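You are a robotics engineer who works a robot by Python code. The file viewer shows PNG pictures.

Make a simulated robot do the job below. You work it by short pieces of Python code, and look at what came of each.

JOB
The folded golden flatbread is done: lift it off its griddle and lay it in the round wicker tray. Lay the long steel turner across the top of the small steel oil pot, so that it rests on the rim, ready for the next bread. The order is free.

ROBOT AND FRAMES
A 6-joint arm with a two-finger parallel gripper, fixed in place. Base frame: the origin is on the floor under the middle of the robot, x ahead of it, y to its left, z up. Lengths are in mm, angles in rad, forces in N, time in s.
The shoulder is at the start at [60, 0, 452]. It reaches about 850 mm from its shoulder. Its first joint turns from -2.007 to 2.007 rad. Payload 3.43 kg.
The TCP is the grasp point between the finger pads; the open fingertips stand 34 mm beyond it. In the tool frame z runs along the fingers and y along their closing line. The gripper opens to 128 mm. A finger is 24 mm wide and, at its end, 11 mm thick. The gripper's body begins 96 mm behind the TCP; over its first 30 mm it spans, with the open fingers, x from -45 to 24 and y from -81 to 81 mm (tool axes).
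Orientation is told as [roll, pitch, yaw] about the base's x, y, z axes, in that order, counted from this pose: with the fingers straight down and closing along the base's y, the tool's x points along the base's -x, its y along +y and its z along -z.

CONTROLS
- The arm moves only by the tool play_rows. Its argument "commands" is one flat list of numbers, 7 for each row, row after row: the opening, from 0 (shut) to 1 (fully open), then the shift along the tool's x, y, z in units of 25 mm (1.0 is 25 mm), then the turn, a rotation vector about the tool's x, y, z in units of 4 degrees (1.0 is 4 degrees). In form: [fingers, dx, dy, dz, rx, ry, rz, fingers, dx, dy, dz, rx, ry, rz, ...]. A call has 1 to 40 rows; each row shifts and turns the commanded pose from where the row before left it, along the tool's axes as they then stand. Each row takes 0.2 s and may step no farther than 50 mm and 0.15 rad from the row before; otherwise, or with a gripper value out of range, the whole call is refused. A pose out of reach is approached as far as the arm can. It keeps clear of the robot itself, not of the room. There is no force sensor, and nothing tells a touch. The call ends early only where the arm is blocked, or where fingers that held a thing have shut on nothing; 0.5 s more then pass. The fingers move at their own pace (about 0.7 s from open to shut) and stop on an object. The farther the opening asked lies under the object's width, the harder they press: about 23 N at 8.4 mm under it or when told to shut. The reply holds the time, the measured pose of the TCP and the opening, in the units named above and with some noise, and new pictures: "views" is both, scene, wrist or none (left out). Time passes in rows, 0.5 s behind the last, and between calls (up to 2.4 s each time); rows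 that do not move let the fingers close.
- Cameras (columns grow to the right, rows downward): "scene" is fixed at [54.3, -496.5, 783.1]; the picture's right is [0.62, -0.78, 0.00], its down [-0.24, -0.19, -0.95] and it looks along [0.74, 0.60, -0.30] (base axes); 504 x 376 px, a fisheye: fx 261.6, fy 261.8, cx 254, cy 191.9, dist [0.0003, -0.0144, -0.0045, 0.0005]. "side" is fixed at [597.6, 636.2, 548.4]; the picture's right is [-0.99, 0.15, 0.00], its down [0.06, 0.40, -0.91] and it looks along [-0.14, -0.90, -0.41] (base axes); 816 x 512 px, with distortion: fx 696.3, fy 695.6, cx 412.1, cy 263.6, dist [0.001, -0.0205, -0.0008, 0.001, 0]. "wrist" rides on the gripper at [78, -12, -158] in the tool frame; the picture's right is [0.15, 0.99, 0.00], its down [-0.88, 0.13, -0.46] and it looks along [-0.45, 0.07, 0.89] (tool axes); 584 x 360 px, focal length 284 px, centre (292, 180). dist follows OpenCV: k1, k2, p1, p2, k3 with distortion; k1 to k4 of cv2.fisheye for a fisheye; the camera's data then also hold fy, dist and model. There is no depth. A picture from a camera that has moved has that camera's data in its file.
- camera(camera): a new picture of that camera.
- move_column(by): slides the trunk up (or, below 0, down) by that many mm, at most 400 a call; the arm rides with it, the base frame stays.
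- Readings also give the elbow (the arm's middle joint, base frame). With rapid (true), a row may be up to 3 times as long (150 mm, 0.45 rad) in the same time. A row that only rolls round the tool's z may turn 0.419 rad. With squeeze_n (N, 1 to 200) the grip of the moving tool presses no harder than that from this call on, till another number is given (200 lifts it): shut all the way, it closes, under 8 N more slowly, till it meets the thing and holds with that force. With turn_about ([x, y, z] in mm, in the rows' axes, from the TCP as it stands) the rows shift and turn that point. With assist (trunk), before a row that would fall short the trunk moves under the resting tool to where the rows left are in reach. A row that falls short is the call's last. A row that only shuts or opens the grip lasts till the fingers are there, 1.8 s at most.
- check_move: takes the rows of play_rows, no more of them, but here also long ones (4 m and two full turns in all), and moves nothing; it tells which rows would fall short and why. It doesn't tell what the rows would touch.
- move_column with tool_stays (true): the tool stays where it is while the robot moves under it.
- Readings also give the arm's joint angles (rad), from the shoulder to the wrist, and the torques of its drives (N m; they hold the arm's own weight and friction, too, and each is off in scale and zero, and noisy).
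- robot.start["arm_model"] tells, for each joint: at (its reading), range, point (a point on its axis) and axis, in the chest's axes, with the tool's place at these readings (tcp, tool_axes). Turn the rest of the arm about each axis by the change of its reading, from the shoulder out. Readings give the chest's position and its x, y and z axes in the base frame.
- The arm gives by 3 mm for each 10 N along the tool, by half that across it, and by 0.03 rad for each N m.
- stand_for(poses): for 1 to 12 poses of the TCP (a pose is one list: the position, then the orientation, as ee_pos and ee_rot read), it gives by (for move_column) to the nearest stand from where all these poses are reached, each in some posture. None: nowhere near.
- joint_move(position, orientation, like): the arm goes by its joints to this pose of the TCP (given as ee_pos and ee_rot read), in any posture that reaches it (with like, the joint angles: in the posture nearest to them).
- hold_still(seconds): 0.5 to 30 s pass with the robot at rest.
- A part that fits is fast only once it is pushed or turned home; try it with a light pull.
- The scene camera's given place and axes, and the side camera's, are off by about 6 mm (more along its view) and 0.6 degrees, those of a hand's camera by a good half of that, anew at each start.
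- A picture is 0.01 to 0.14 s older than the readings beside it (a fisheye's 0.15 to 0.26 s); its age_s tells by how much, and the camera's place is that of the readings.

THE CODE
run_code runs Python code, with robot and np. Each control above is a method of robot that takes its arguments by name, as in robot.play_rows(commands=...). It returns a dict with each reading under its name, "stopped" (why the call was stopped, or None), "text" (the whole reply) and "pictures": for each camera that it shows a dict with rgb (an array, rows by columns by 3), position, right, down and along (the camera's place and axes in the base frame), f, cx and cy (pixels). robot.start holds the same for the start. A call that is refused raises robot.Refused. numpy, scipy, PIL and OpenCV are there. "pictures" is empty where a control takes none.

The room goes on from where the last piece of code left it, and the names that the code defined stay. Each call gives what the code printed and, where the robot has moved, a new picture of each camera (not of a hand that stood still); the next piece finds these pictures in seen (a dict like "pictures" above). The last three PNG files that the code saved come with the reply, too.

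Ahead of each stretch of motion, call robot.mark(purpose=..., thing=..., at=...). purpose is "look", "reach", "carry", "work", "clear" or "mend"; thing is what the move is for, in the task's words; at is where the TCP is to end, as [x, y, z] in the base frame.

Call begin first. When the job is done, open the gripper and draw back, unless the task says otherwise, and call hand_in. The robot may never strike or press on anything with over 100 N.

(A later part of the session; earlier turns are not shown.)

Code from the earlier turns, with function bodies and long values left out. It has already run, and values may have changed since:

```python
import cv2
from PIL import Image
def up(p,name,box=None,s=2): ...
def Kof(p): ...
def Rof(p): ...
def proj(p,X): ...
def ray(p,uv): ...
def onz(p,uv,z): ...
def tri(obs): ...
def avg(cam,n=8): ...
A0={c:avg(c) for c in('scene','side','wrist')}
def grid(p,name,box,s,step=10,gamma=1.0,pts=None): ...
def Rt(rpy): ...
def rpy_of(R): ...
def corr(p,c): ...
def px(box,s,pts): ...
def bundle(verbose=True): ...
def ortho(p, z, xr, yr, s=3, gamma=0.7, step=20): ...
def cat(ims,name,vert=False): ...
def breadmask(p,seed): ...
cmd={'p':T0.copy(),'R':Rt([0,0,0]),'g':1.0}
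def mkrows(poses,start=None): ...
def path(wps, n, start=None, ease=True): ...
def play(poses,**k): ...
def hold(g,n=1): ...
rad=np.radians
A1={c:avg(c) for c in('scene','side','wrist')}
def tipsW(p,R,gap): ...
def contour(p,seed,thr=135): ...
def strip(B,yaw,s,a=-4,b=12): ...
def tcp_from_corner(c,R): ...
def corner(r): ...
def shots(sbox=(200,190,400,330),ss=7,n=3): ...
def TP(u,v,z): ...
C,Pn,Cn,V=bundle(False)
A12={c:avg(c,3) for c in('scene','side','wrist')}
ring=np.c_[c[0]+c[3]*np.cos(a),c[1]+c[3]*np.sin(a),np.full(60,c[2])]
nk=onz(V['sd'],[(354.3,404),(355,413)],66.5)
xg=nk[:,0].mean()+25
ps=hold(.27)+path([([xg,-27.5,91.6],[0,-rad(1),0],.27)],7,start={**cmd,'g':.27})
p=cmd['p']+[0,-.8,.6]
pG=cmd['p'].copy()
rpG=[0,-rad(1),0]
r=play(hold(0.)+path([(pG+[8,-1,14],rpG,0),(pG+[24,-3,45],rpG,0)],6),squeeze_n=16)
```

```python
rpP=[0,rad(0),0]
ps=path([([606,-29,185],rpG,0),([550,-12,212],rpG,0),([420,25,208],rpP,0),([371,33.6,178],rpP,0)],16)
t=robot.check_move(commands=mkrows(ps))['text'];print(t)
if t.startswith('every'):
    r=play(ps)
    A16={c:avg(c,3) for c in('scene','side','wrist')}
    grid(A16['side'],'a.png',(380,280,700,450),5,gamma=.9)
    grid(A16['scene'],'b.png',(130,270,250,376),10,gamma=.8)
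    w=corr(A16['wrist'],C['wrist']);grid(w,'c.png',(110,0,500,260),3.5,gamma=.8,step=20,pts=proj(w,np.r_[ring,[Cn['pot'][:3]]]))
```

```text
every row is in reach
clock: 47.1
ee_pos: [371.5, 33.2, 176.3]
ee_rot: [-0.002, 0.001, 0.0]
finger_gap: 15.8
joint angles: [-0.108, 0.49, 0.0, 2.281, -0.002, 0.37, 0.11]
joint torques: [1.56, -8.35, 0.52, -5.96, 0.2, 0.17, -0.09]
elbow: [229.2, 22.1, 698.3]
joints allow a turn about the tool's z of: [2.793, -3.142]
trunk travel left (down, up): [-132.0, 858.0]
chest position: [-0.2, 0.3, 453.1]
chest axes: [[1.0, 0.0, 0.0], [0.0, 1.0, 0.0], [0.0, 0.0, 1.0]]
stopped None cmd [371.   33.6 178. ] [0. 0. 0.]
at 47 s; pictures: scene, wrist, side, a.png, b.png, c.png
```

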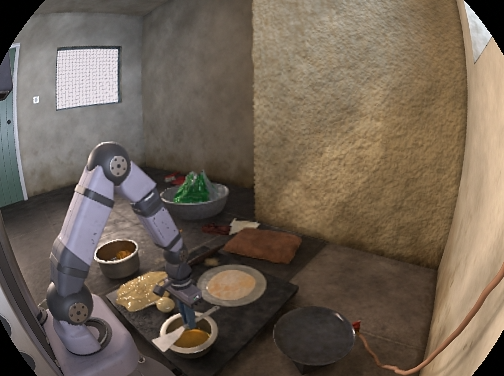

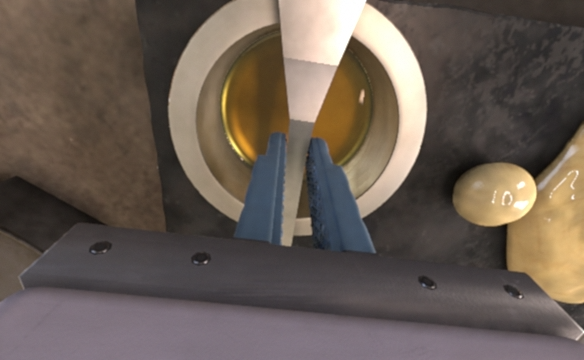

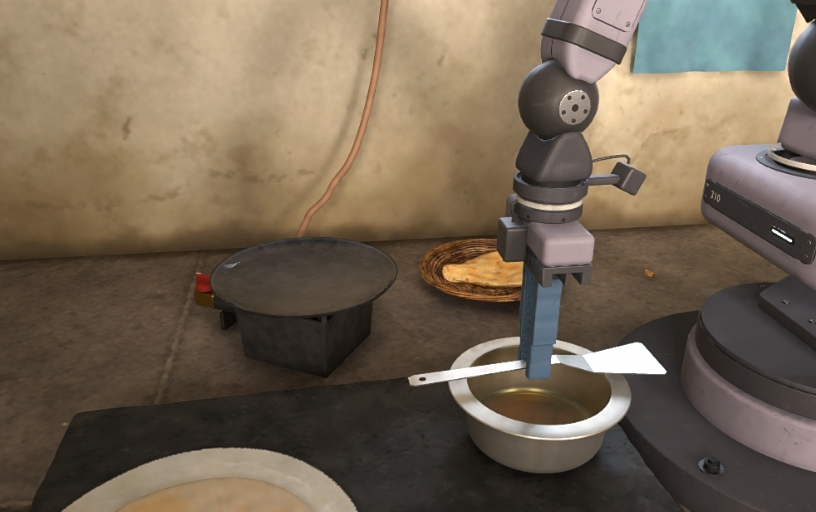

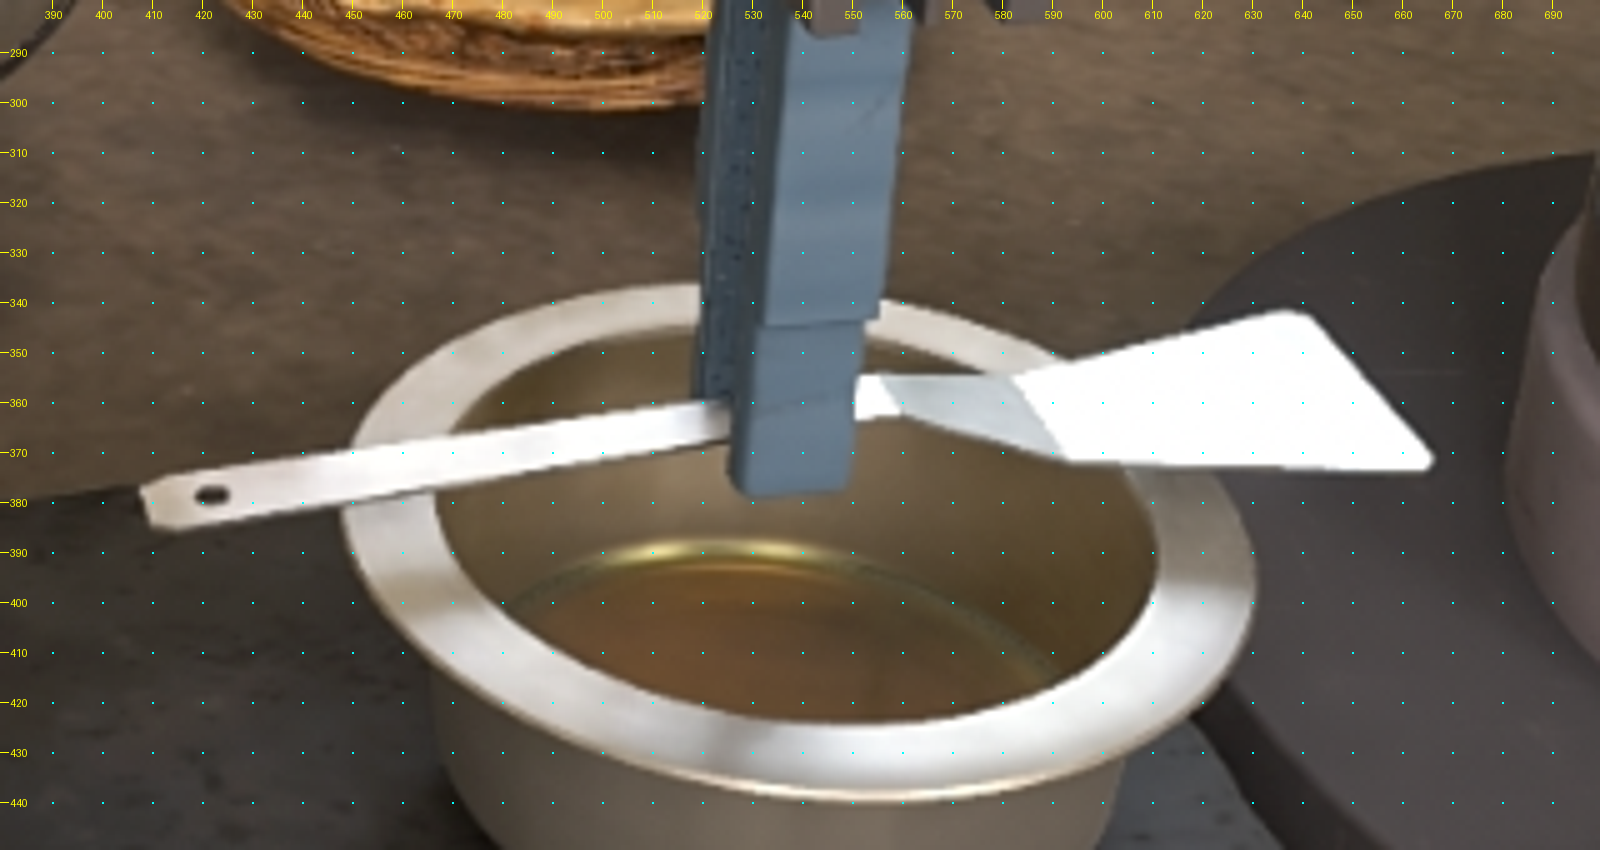

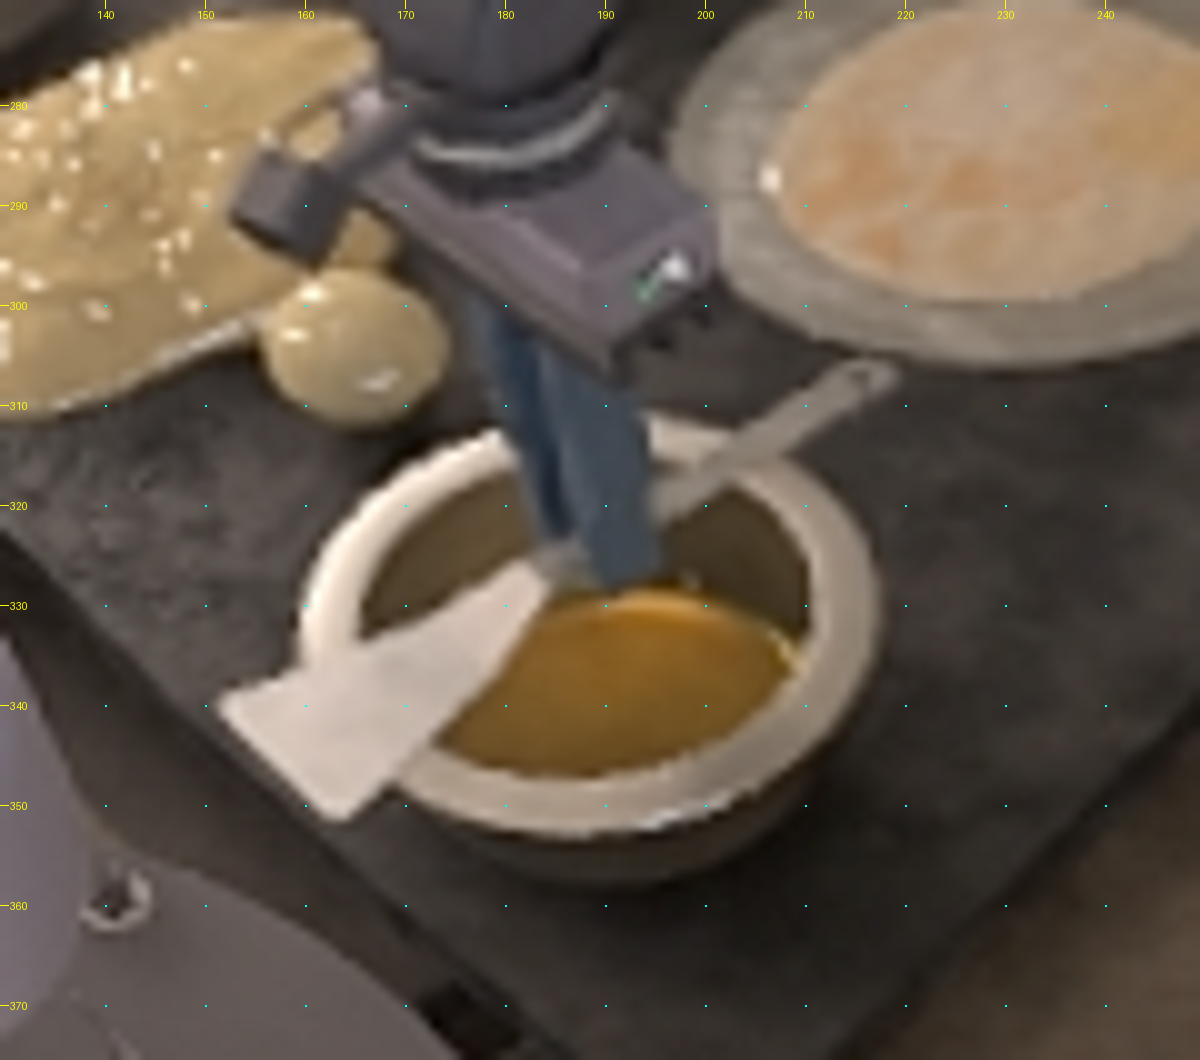

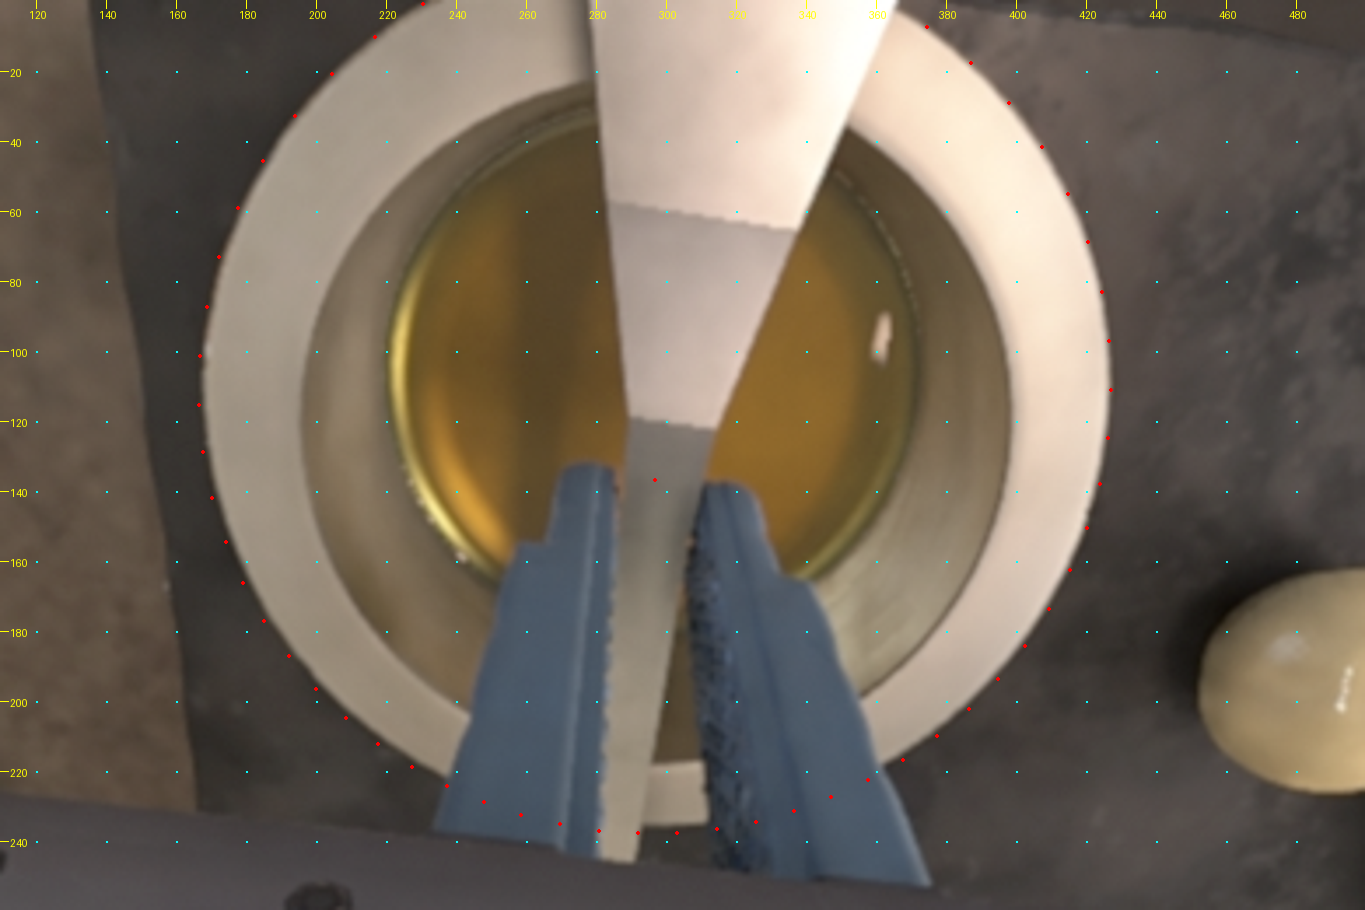

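```python
r=play(path([([370.5,33.6,164.3],rpP,0)],5))
A17={c:avg(c,3) for c in('side','wrist')}
grid(A17['side'],'a.png',(390,330,690,430),6,gamma=1.2)
grid(A17['wrist'],'c.png',(110,0,500,260),3.5,gamma=.8,step=20)
```

```text
clock: 48.2
ee_pos: [370.5, 33.6, 164.5]
ee_rot: [-0.001, 0.003, -0.001]
finger_gap: 15.8
joint angles: [-0.108, 0.536, 0.0, 2.278, -0.002, 0.33, 0.11]
joint torques: [0.63, -9.07, 0.48, -5.45, 0.09, 0.02, -0.04]
elbow: [241.5, 18.6, 692.5]
joints allow a turn about the tool's z of: [2.793, -3.142]
trunk travel left (down, up): [-132.0, 858.0]
chest position: [-0.2, 0.3, 453.1]
chest axes: [[1.0, 0.0, 0.0], [0.0, 1.0, 0.0], [0.0, 0.0, 1.0]]
stopped None cmd [370.5  33.6 164.3] [0. 0. 0.]
at 48 s; pictures: scene, wrist, side, a.png, c.png
```

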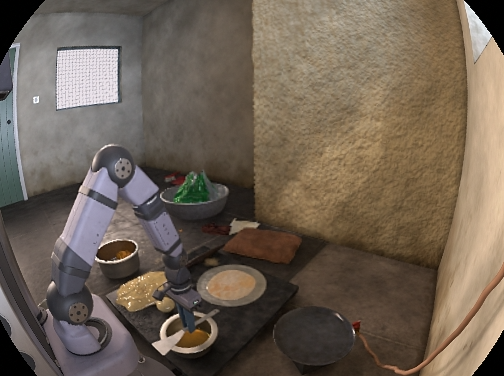

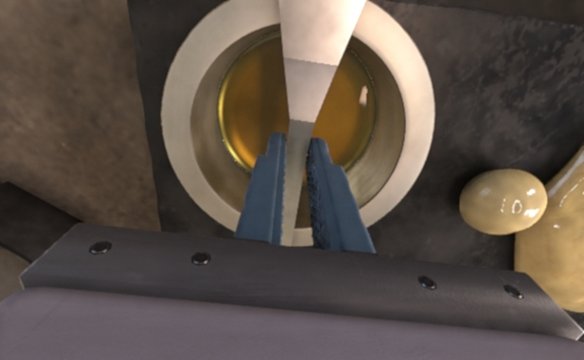

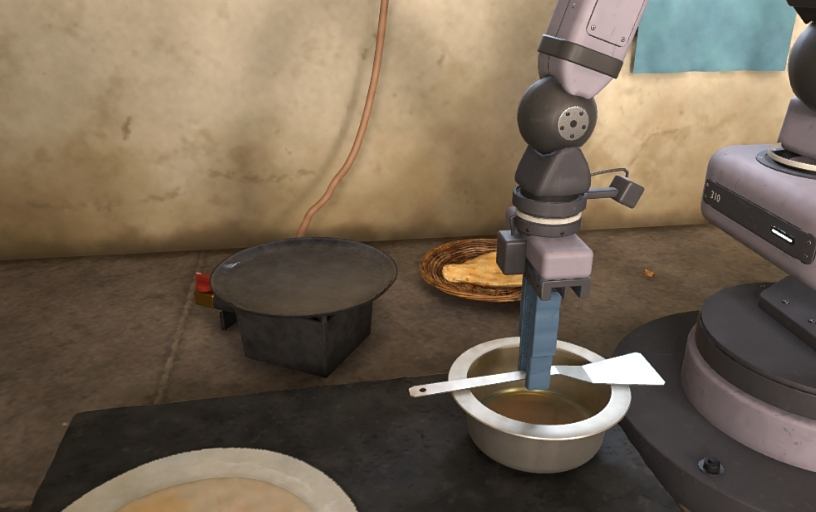

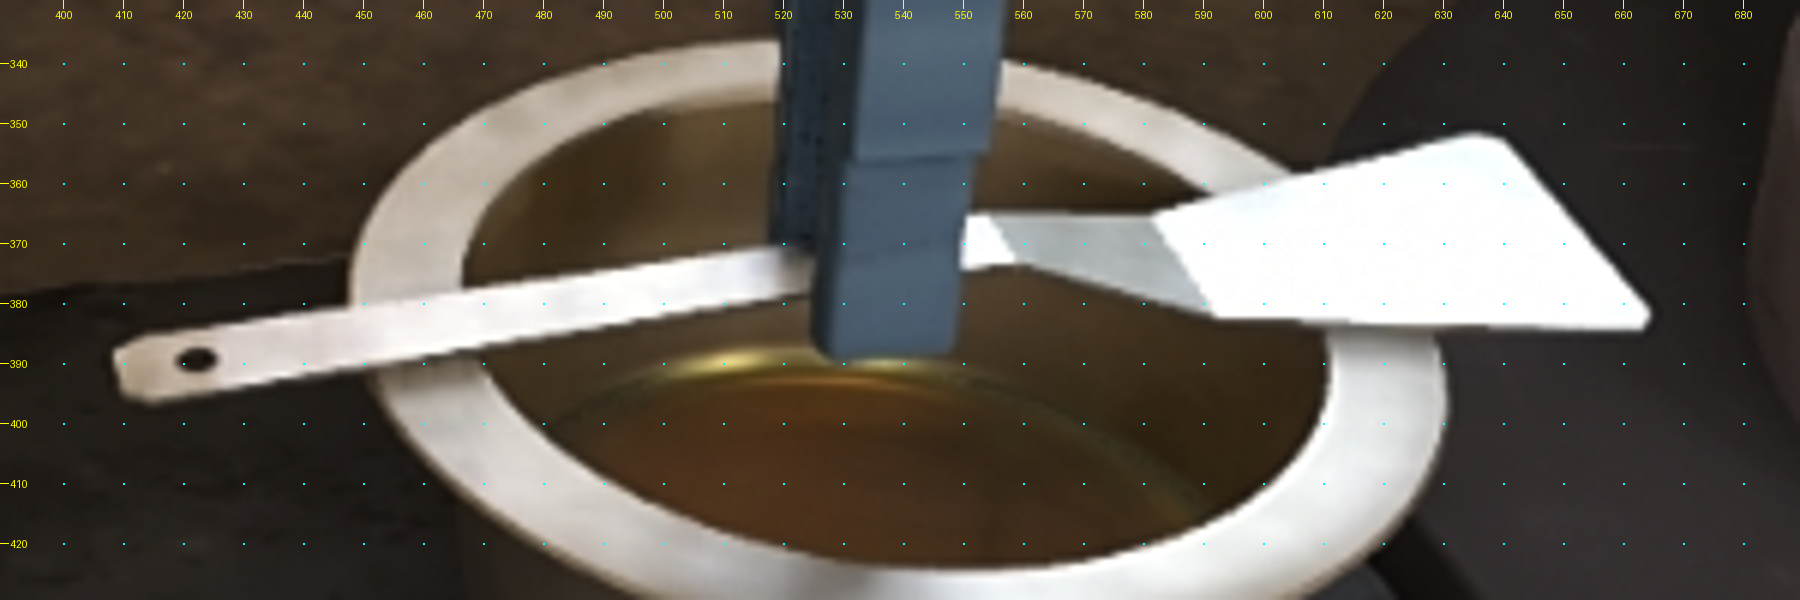

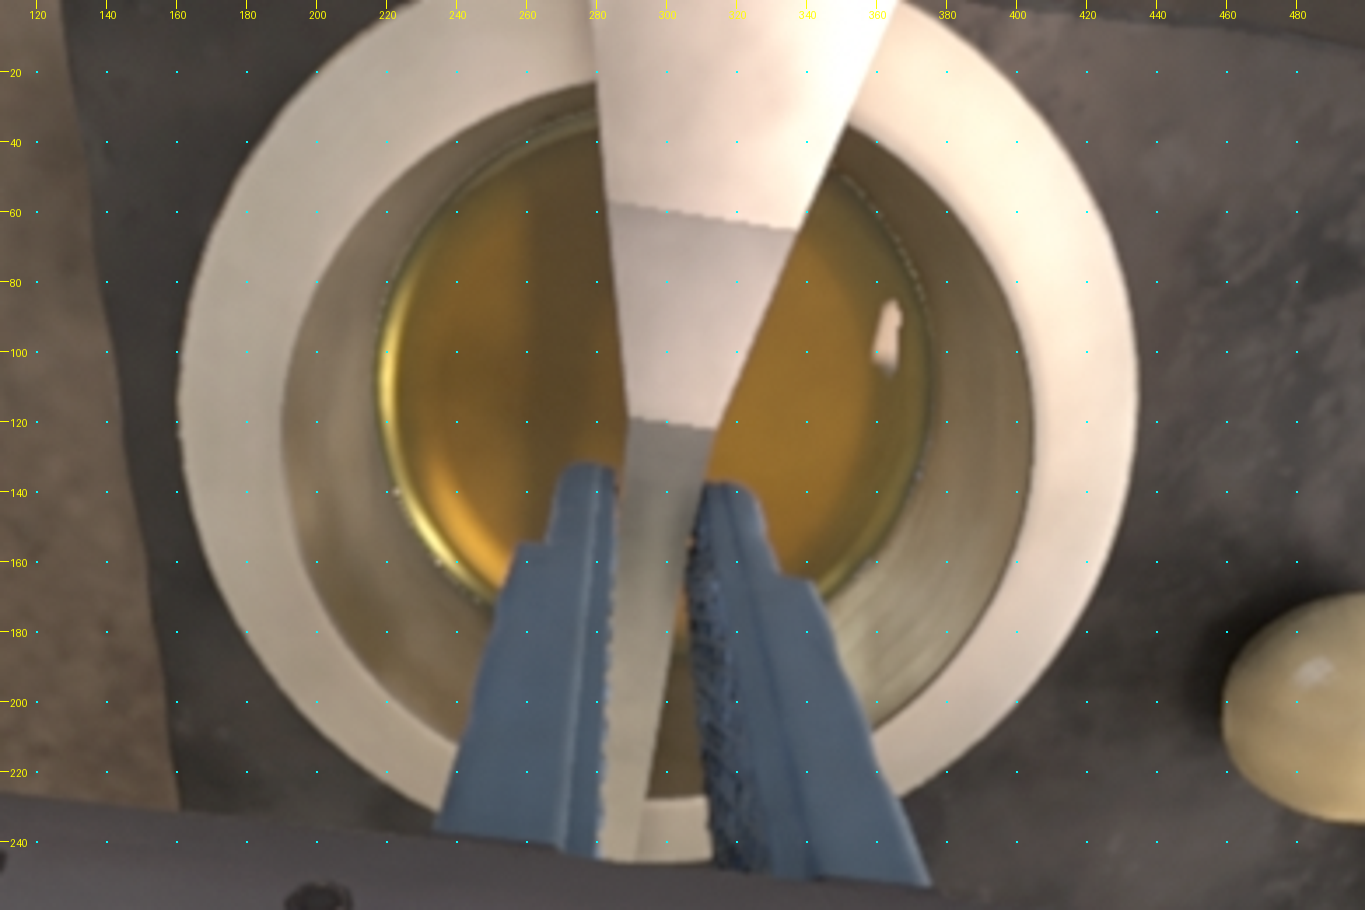

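```python
r=play(path([([370.5,33.6,162.0],[0,rad(.15),0],0)],2))
A17={c:avg(c,3) for c in('side','wrist')}
grid(A17['side'],'a.png',(390,330,690,430),6,gamma=1.2)
```

```text
clock: 48.9
ee_pos: [371.7, 34.2, 161.4]
ee_rot: [-0.002, 0.003, -0.001]
finger_gap: 15.8
joint angles: [-0.108, 0.543, 0.0, 2.276, -0.002, 0.325, 0.11]
joint torques: [0.24, -7.66, 0.56, -5.3, 0.02, -0.06, -0.01]
elbow: [240.7, 19.4, 690.2]
joints allow a turn about the tool's z of: [2.793, -3.142]
trunk travel left (down, up): [-132.0, 858.0]
chest position: [-0.2, 0.3, 453.2]
chest axes: [[1.0, 0.0, 0.0001], [0.0, 1.0, 0.0], [-0.0001, 0.0, 1.0]]
stopped None cmd [370.5  33.6 162. ] [0.    0.003 0.   ]
at 49 s; pictures: scene, wrist, side, a.png
```

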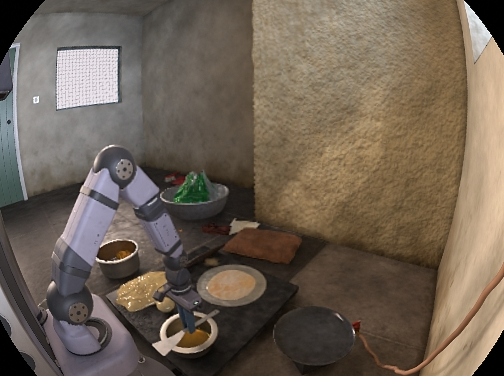

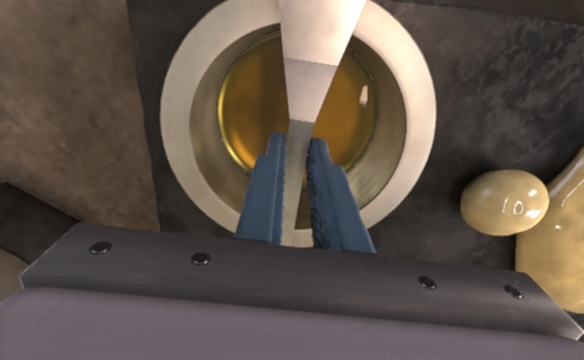

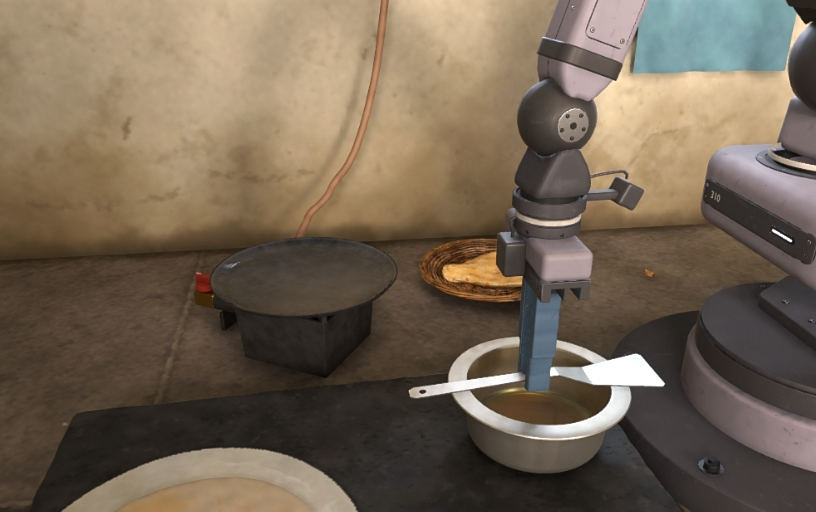

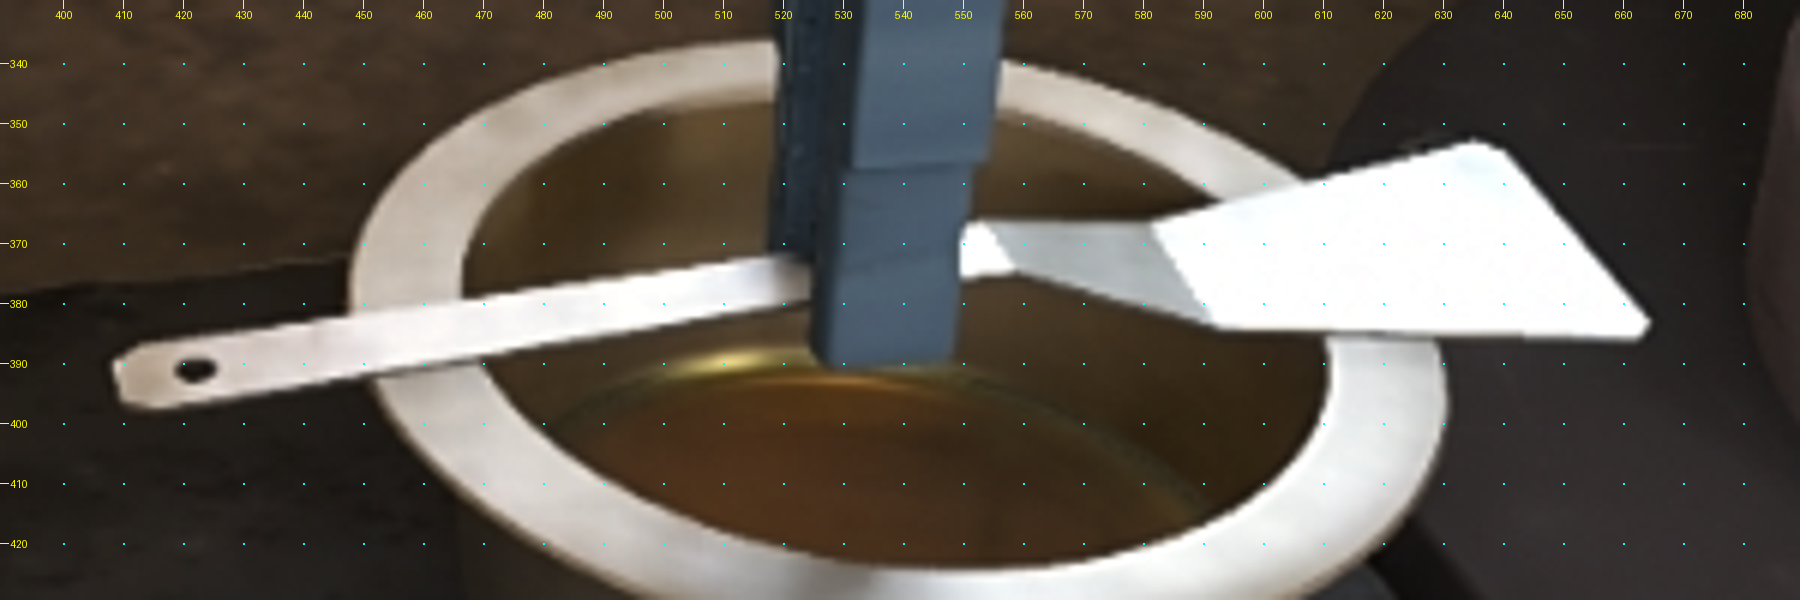

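```python
robot.mark(purpose='clear',thing='long steel turner',at=[405,25,345])
ps=hold(.17)+hold(.36)+path([([372,33.6,215],[0,0,0],.6),([405,25,345],[0,0,0],1)],10,start={**cmd,'g':.36})
r=play(ps)
A18={c:avg(c,3) for c in('scene','side','wrist')}
grid(A18['side'],'a.png',(390,220,690,480),5,gamma=.9)
grid(A18['scene'],'b.png',(80,200,380,376),5,gamma=.8,step=20)
dd=np.abs(A18['side']['rgb'].astype(int)-A0['side']['rgb']).clip(0,85).astype(np.uint8)*3
d2=np.abs(A18['scene']['rgb'].astype(int)-A1['scene']['rgb']).clip(0,85).astype(np.uint8)*3
Image.fromarray(np.concatenate([dd,cv2.resize(d2,(686,512))],1)).save('c.png')
```

```text
clock: 52.1
ee_pos: [403.9, 25.2, 343.1]
ee_rot: [0.002, -0.005, 0.0]
finger_gap: 126.9
joint angles: [-0.072, 0.14, 0.0, 2.049, 0.002, 0.948, 0.068]
joint torques: [0.73, -7.26, 0.34, -9.2, 0.07, 0.02, -0.01]
elbow: [136.3, 4.0, 741.6]
joints allow a turn about the tool's z of: [2.793, -2.967]
trunk travel left (down, up): [-132.0, 858.0]
chest position: [-0.2, 0.3, 453.1]
chest axes: [[1.0, 0.0, 0.0], [0.0, 1.0, 0.0], [0.0, 0.0, 1.0]]
stopped None cmd [405.  25. 345.] [0. 0. 0.]
at 52 s; pictures: scene, wrist, side, a.png, b.png, c.png
```

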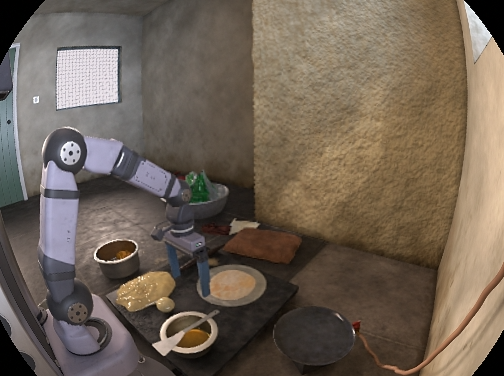

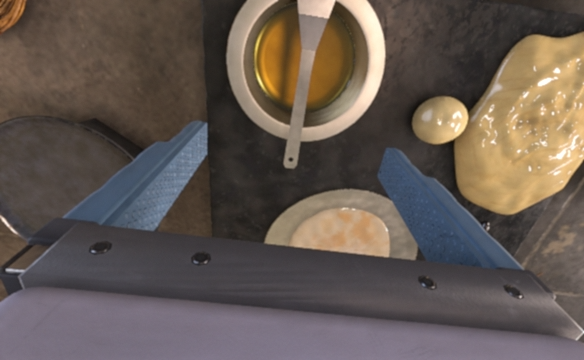

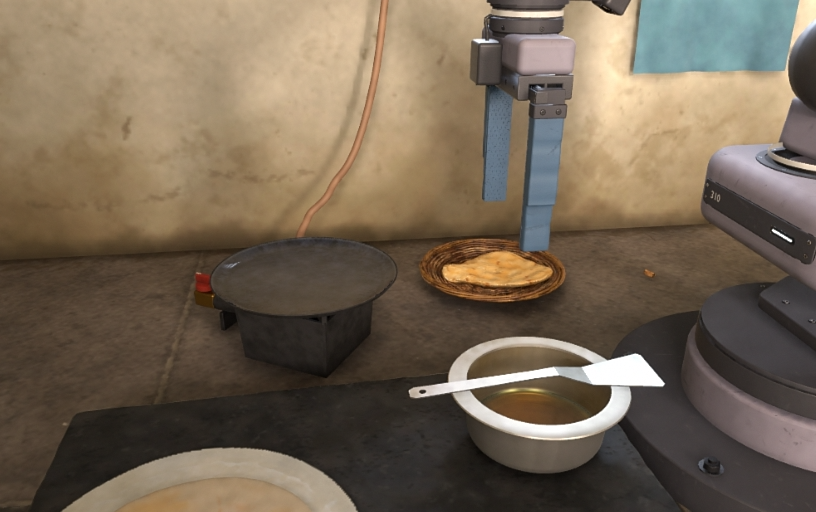

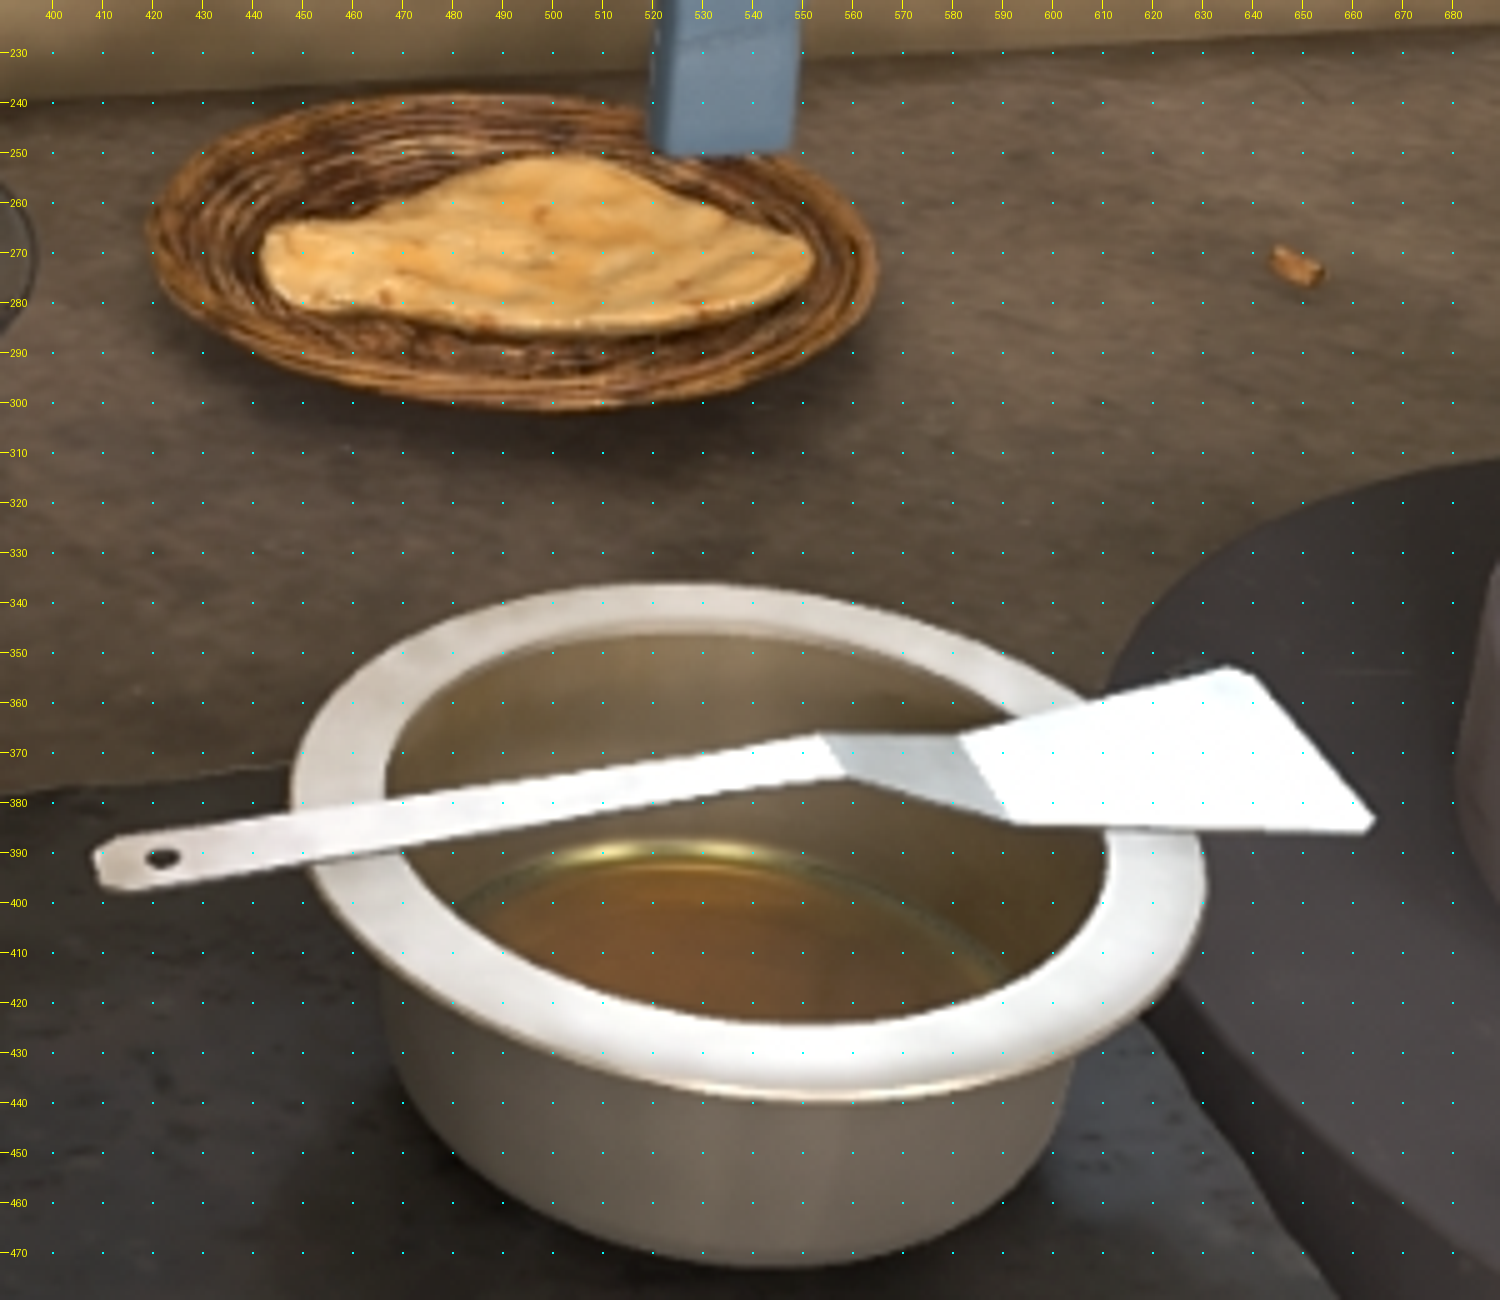

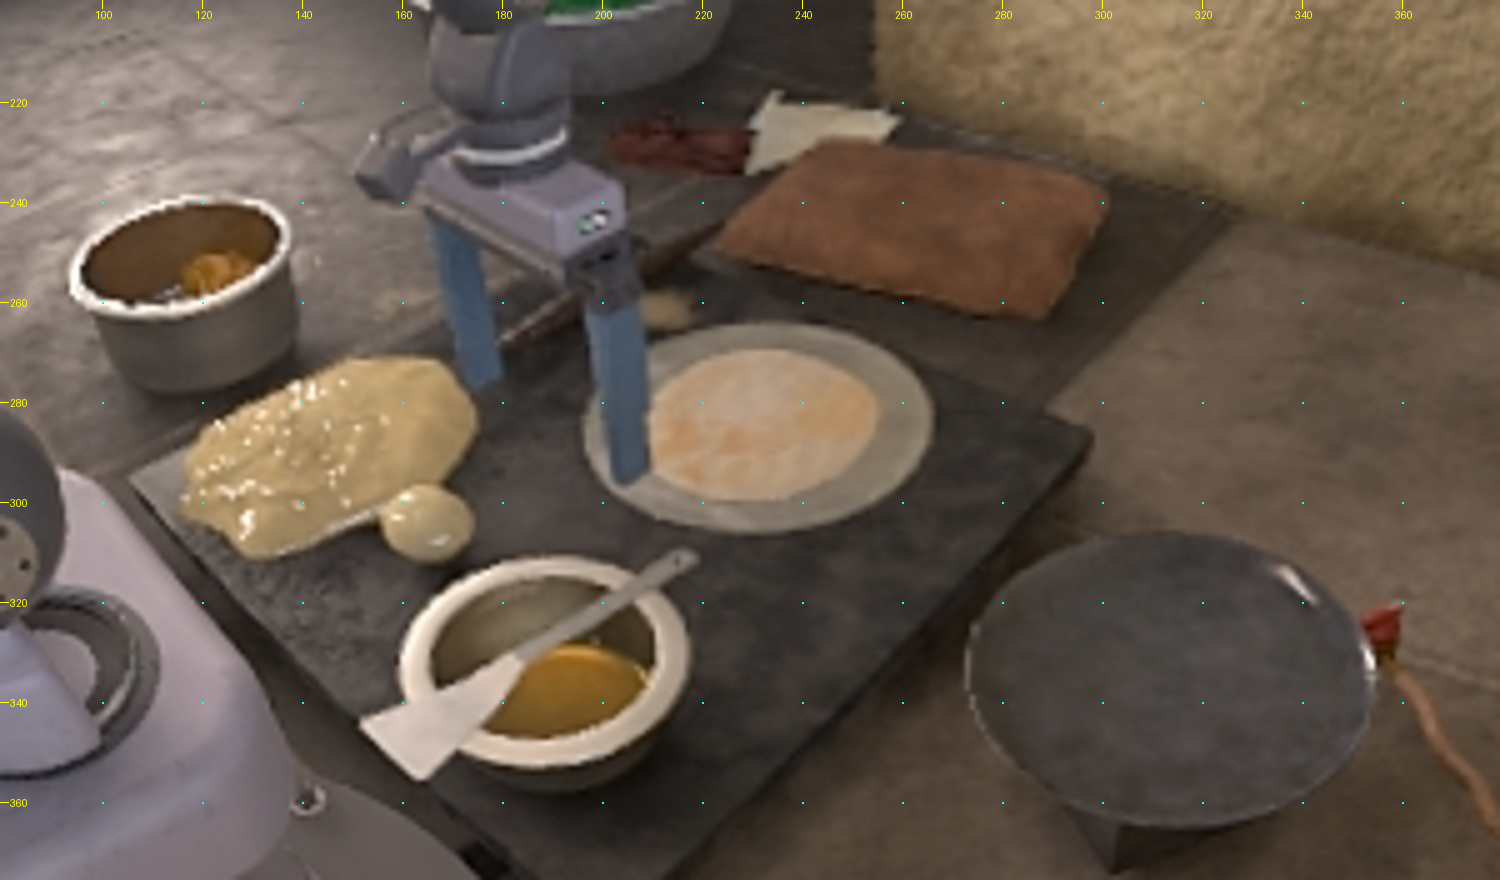

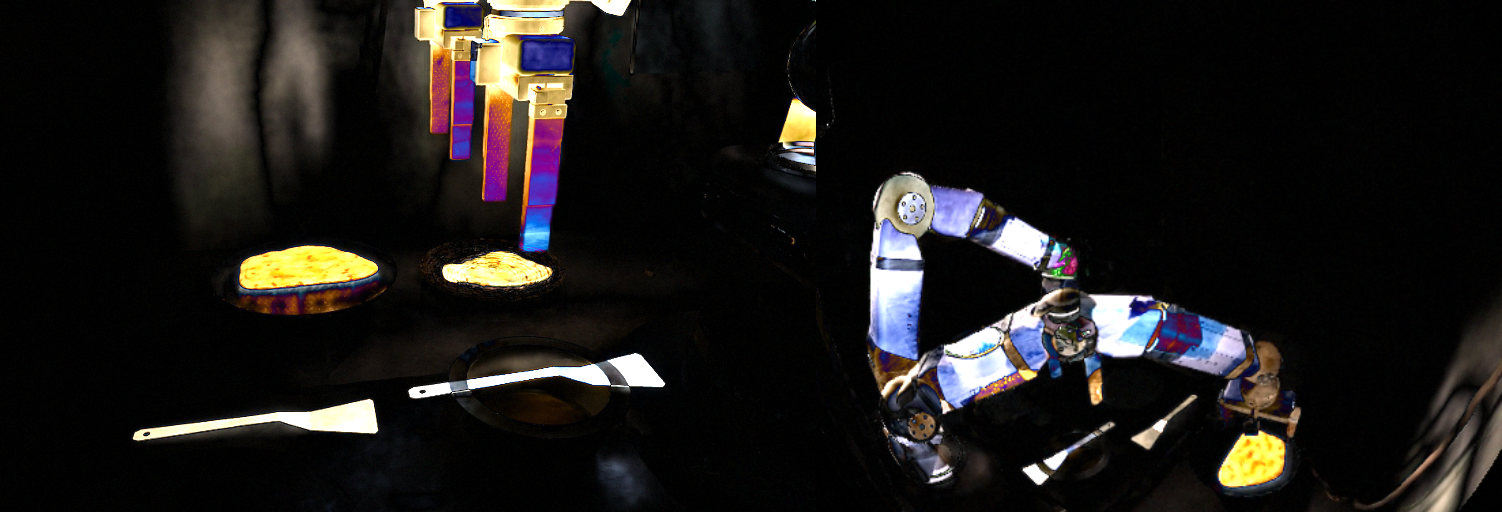

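Request:
hand_in()

```text
Handed in.
```

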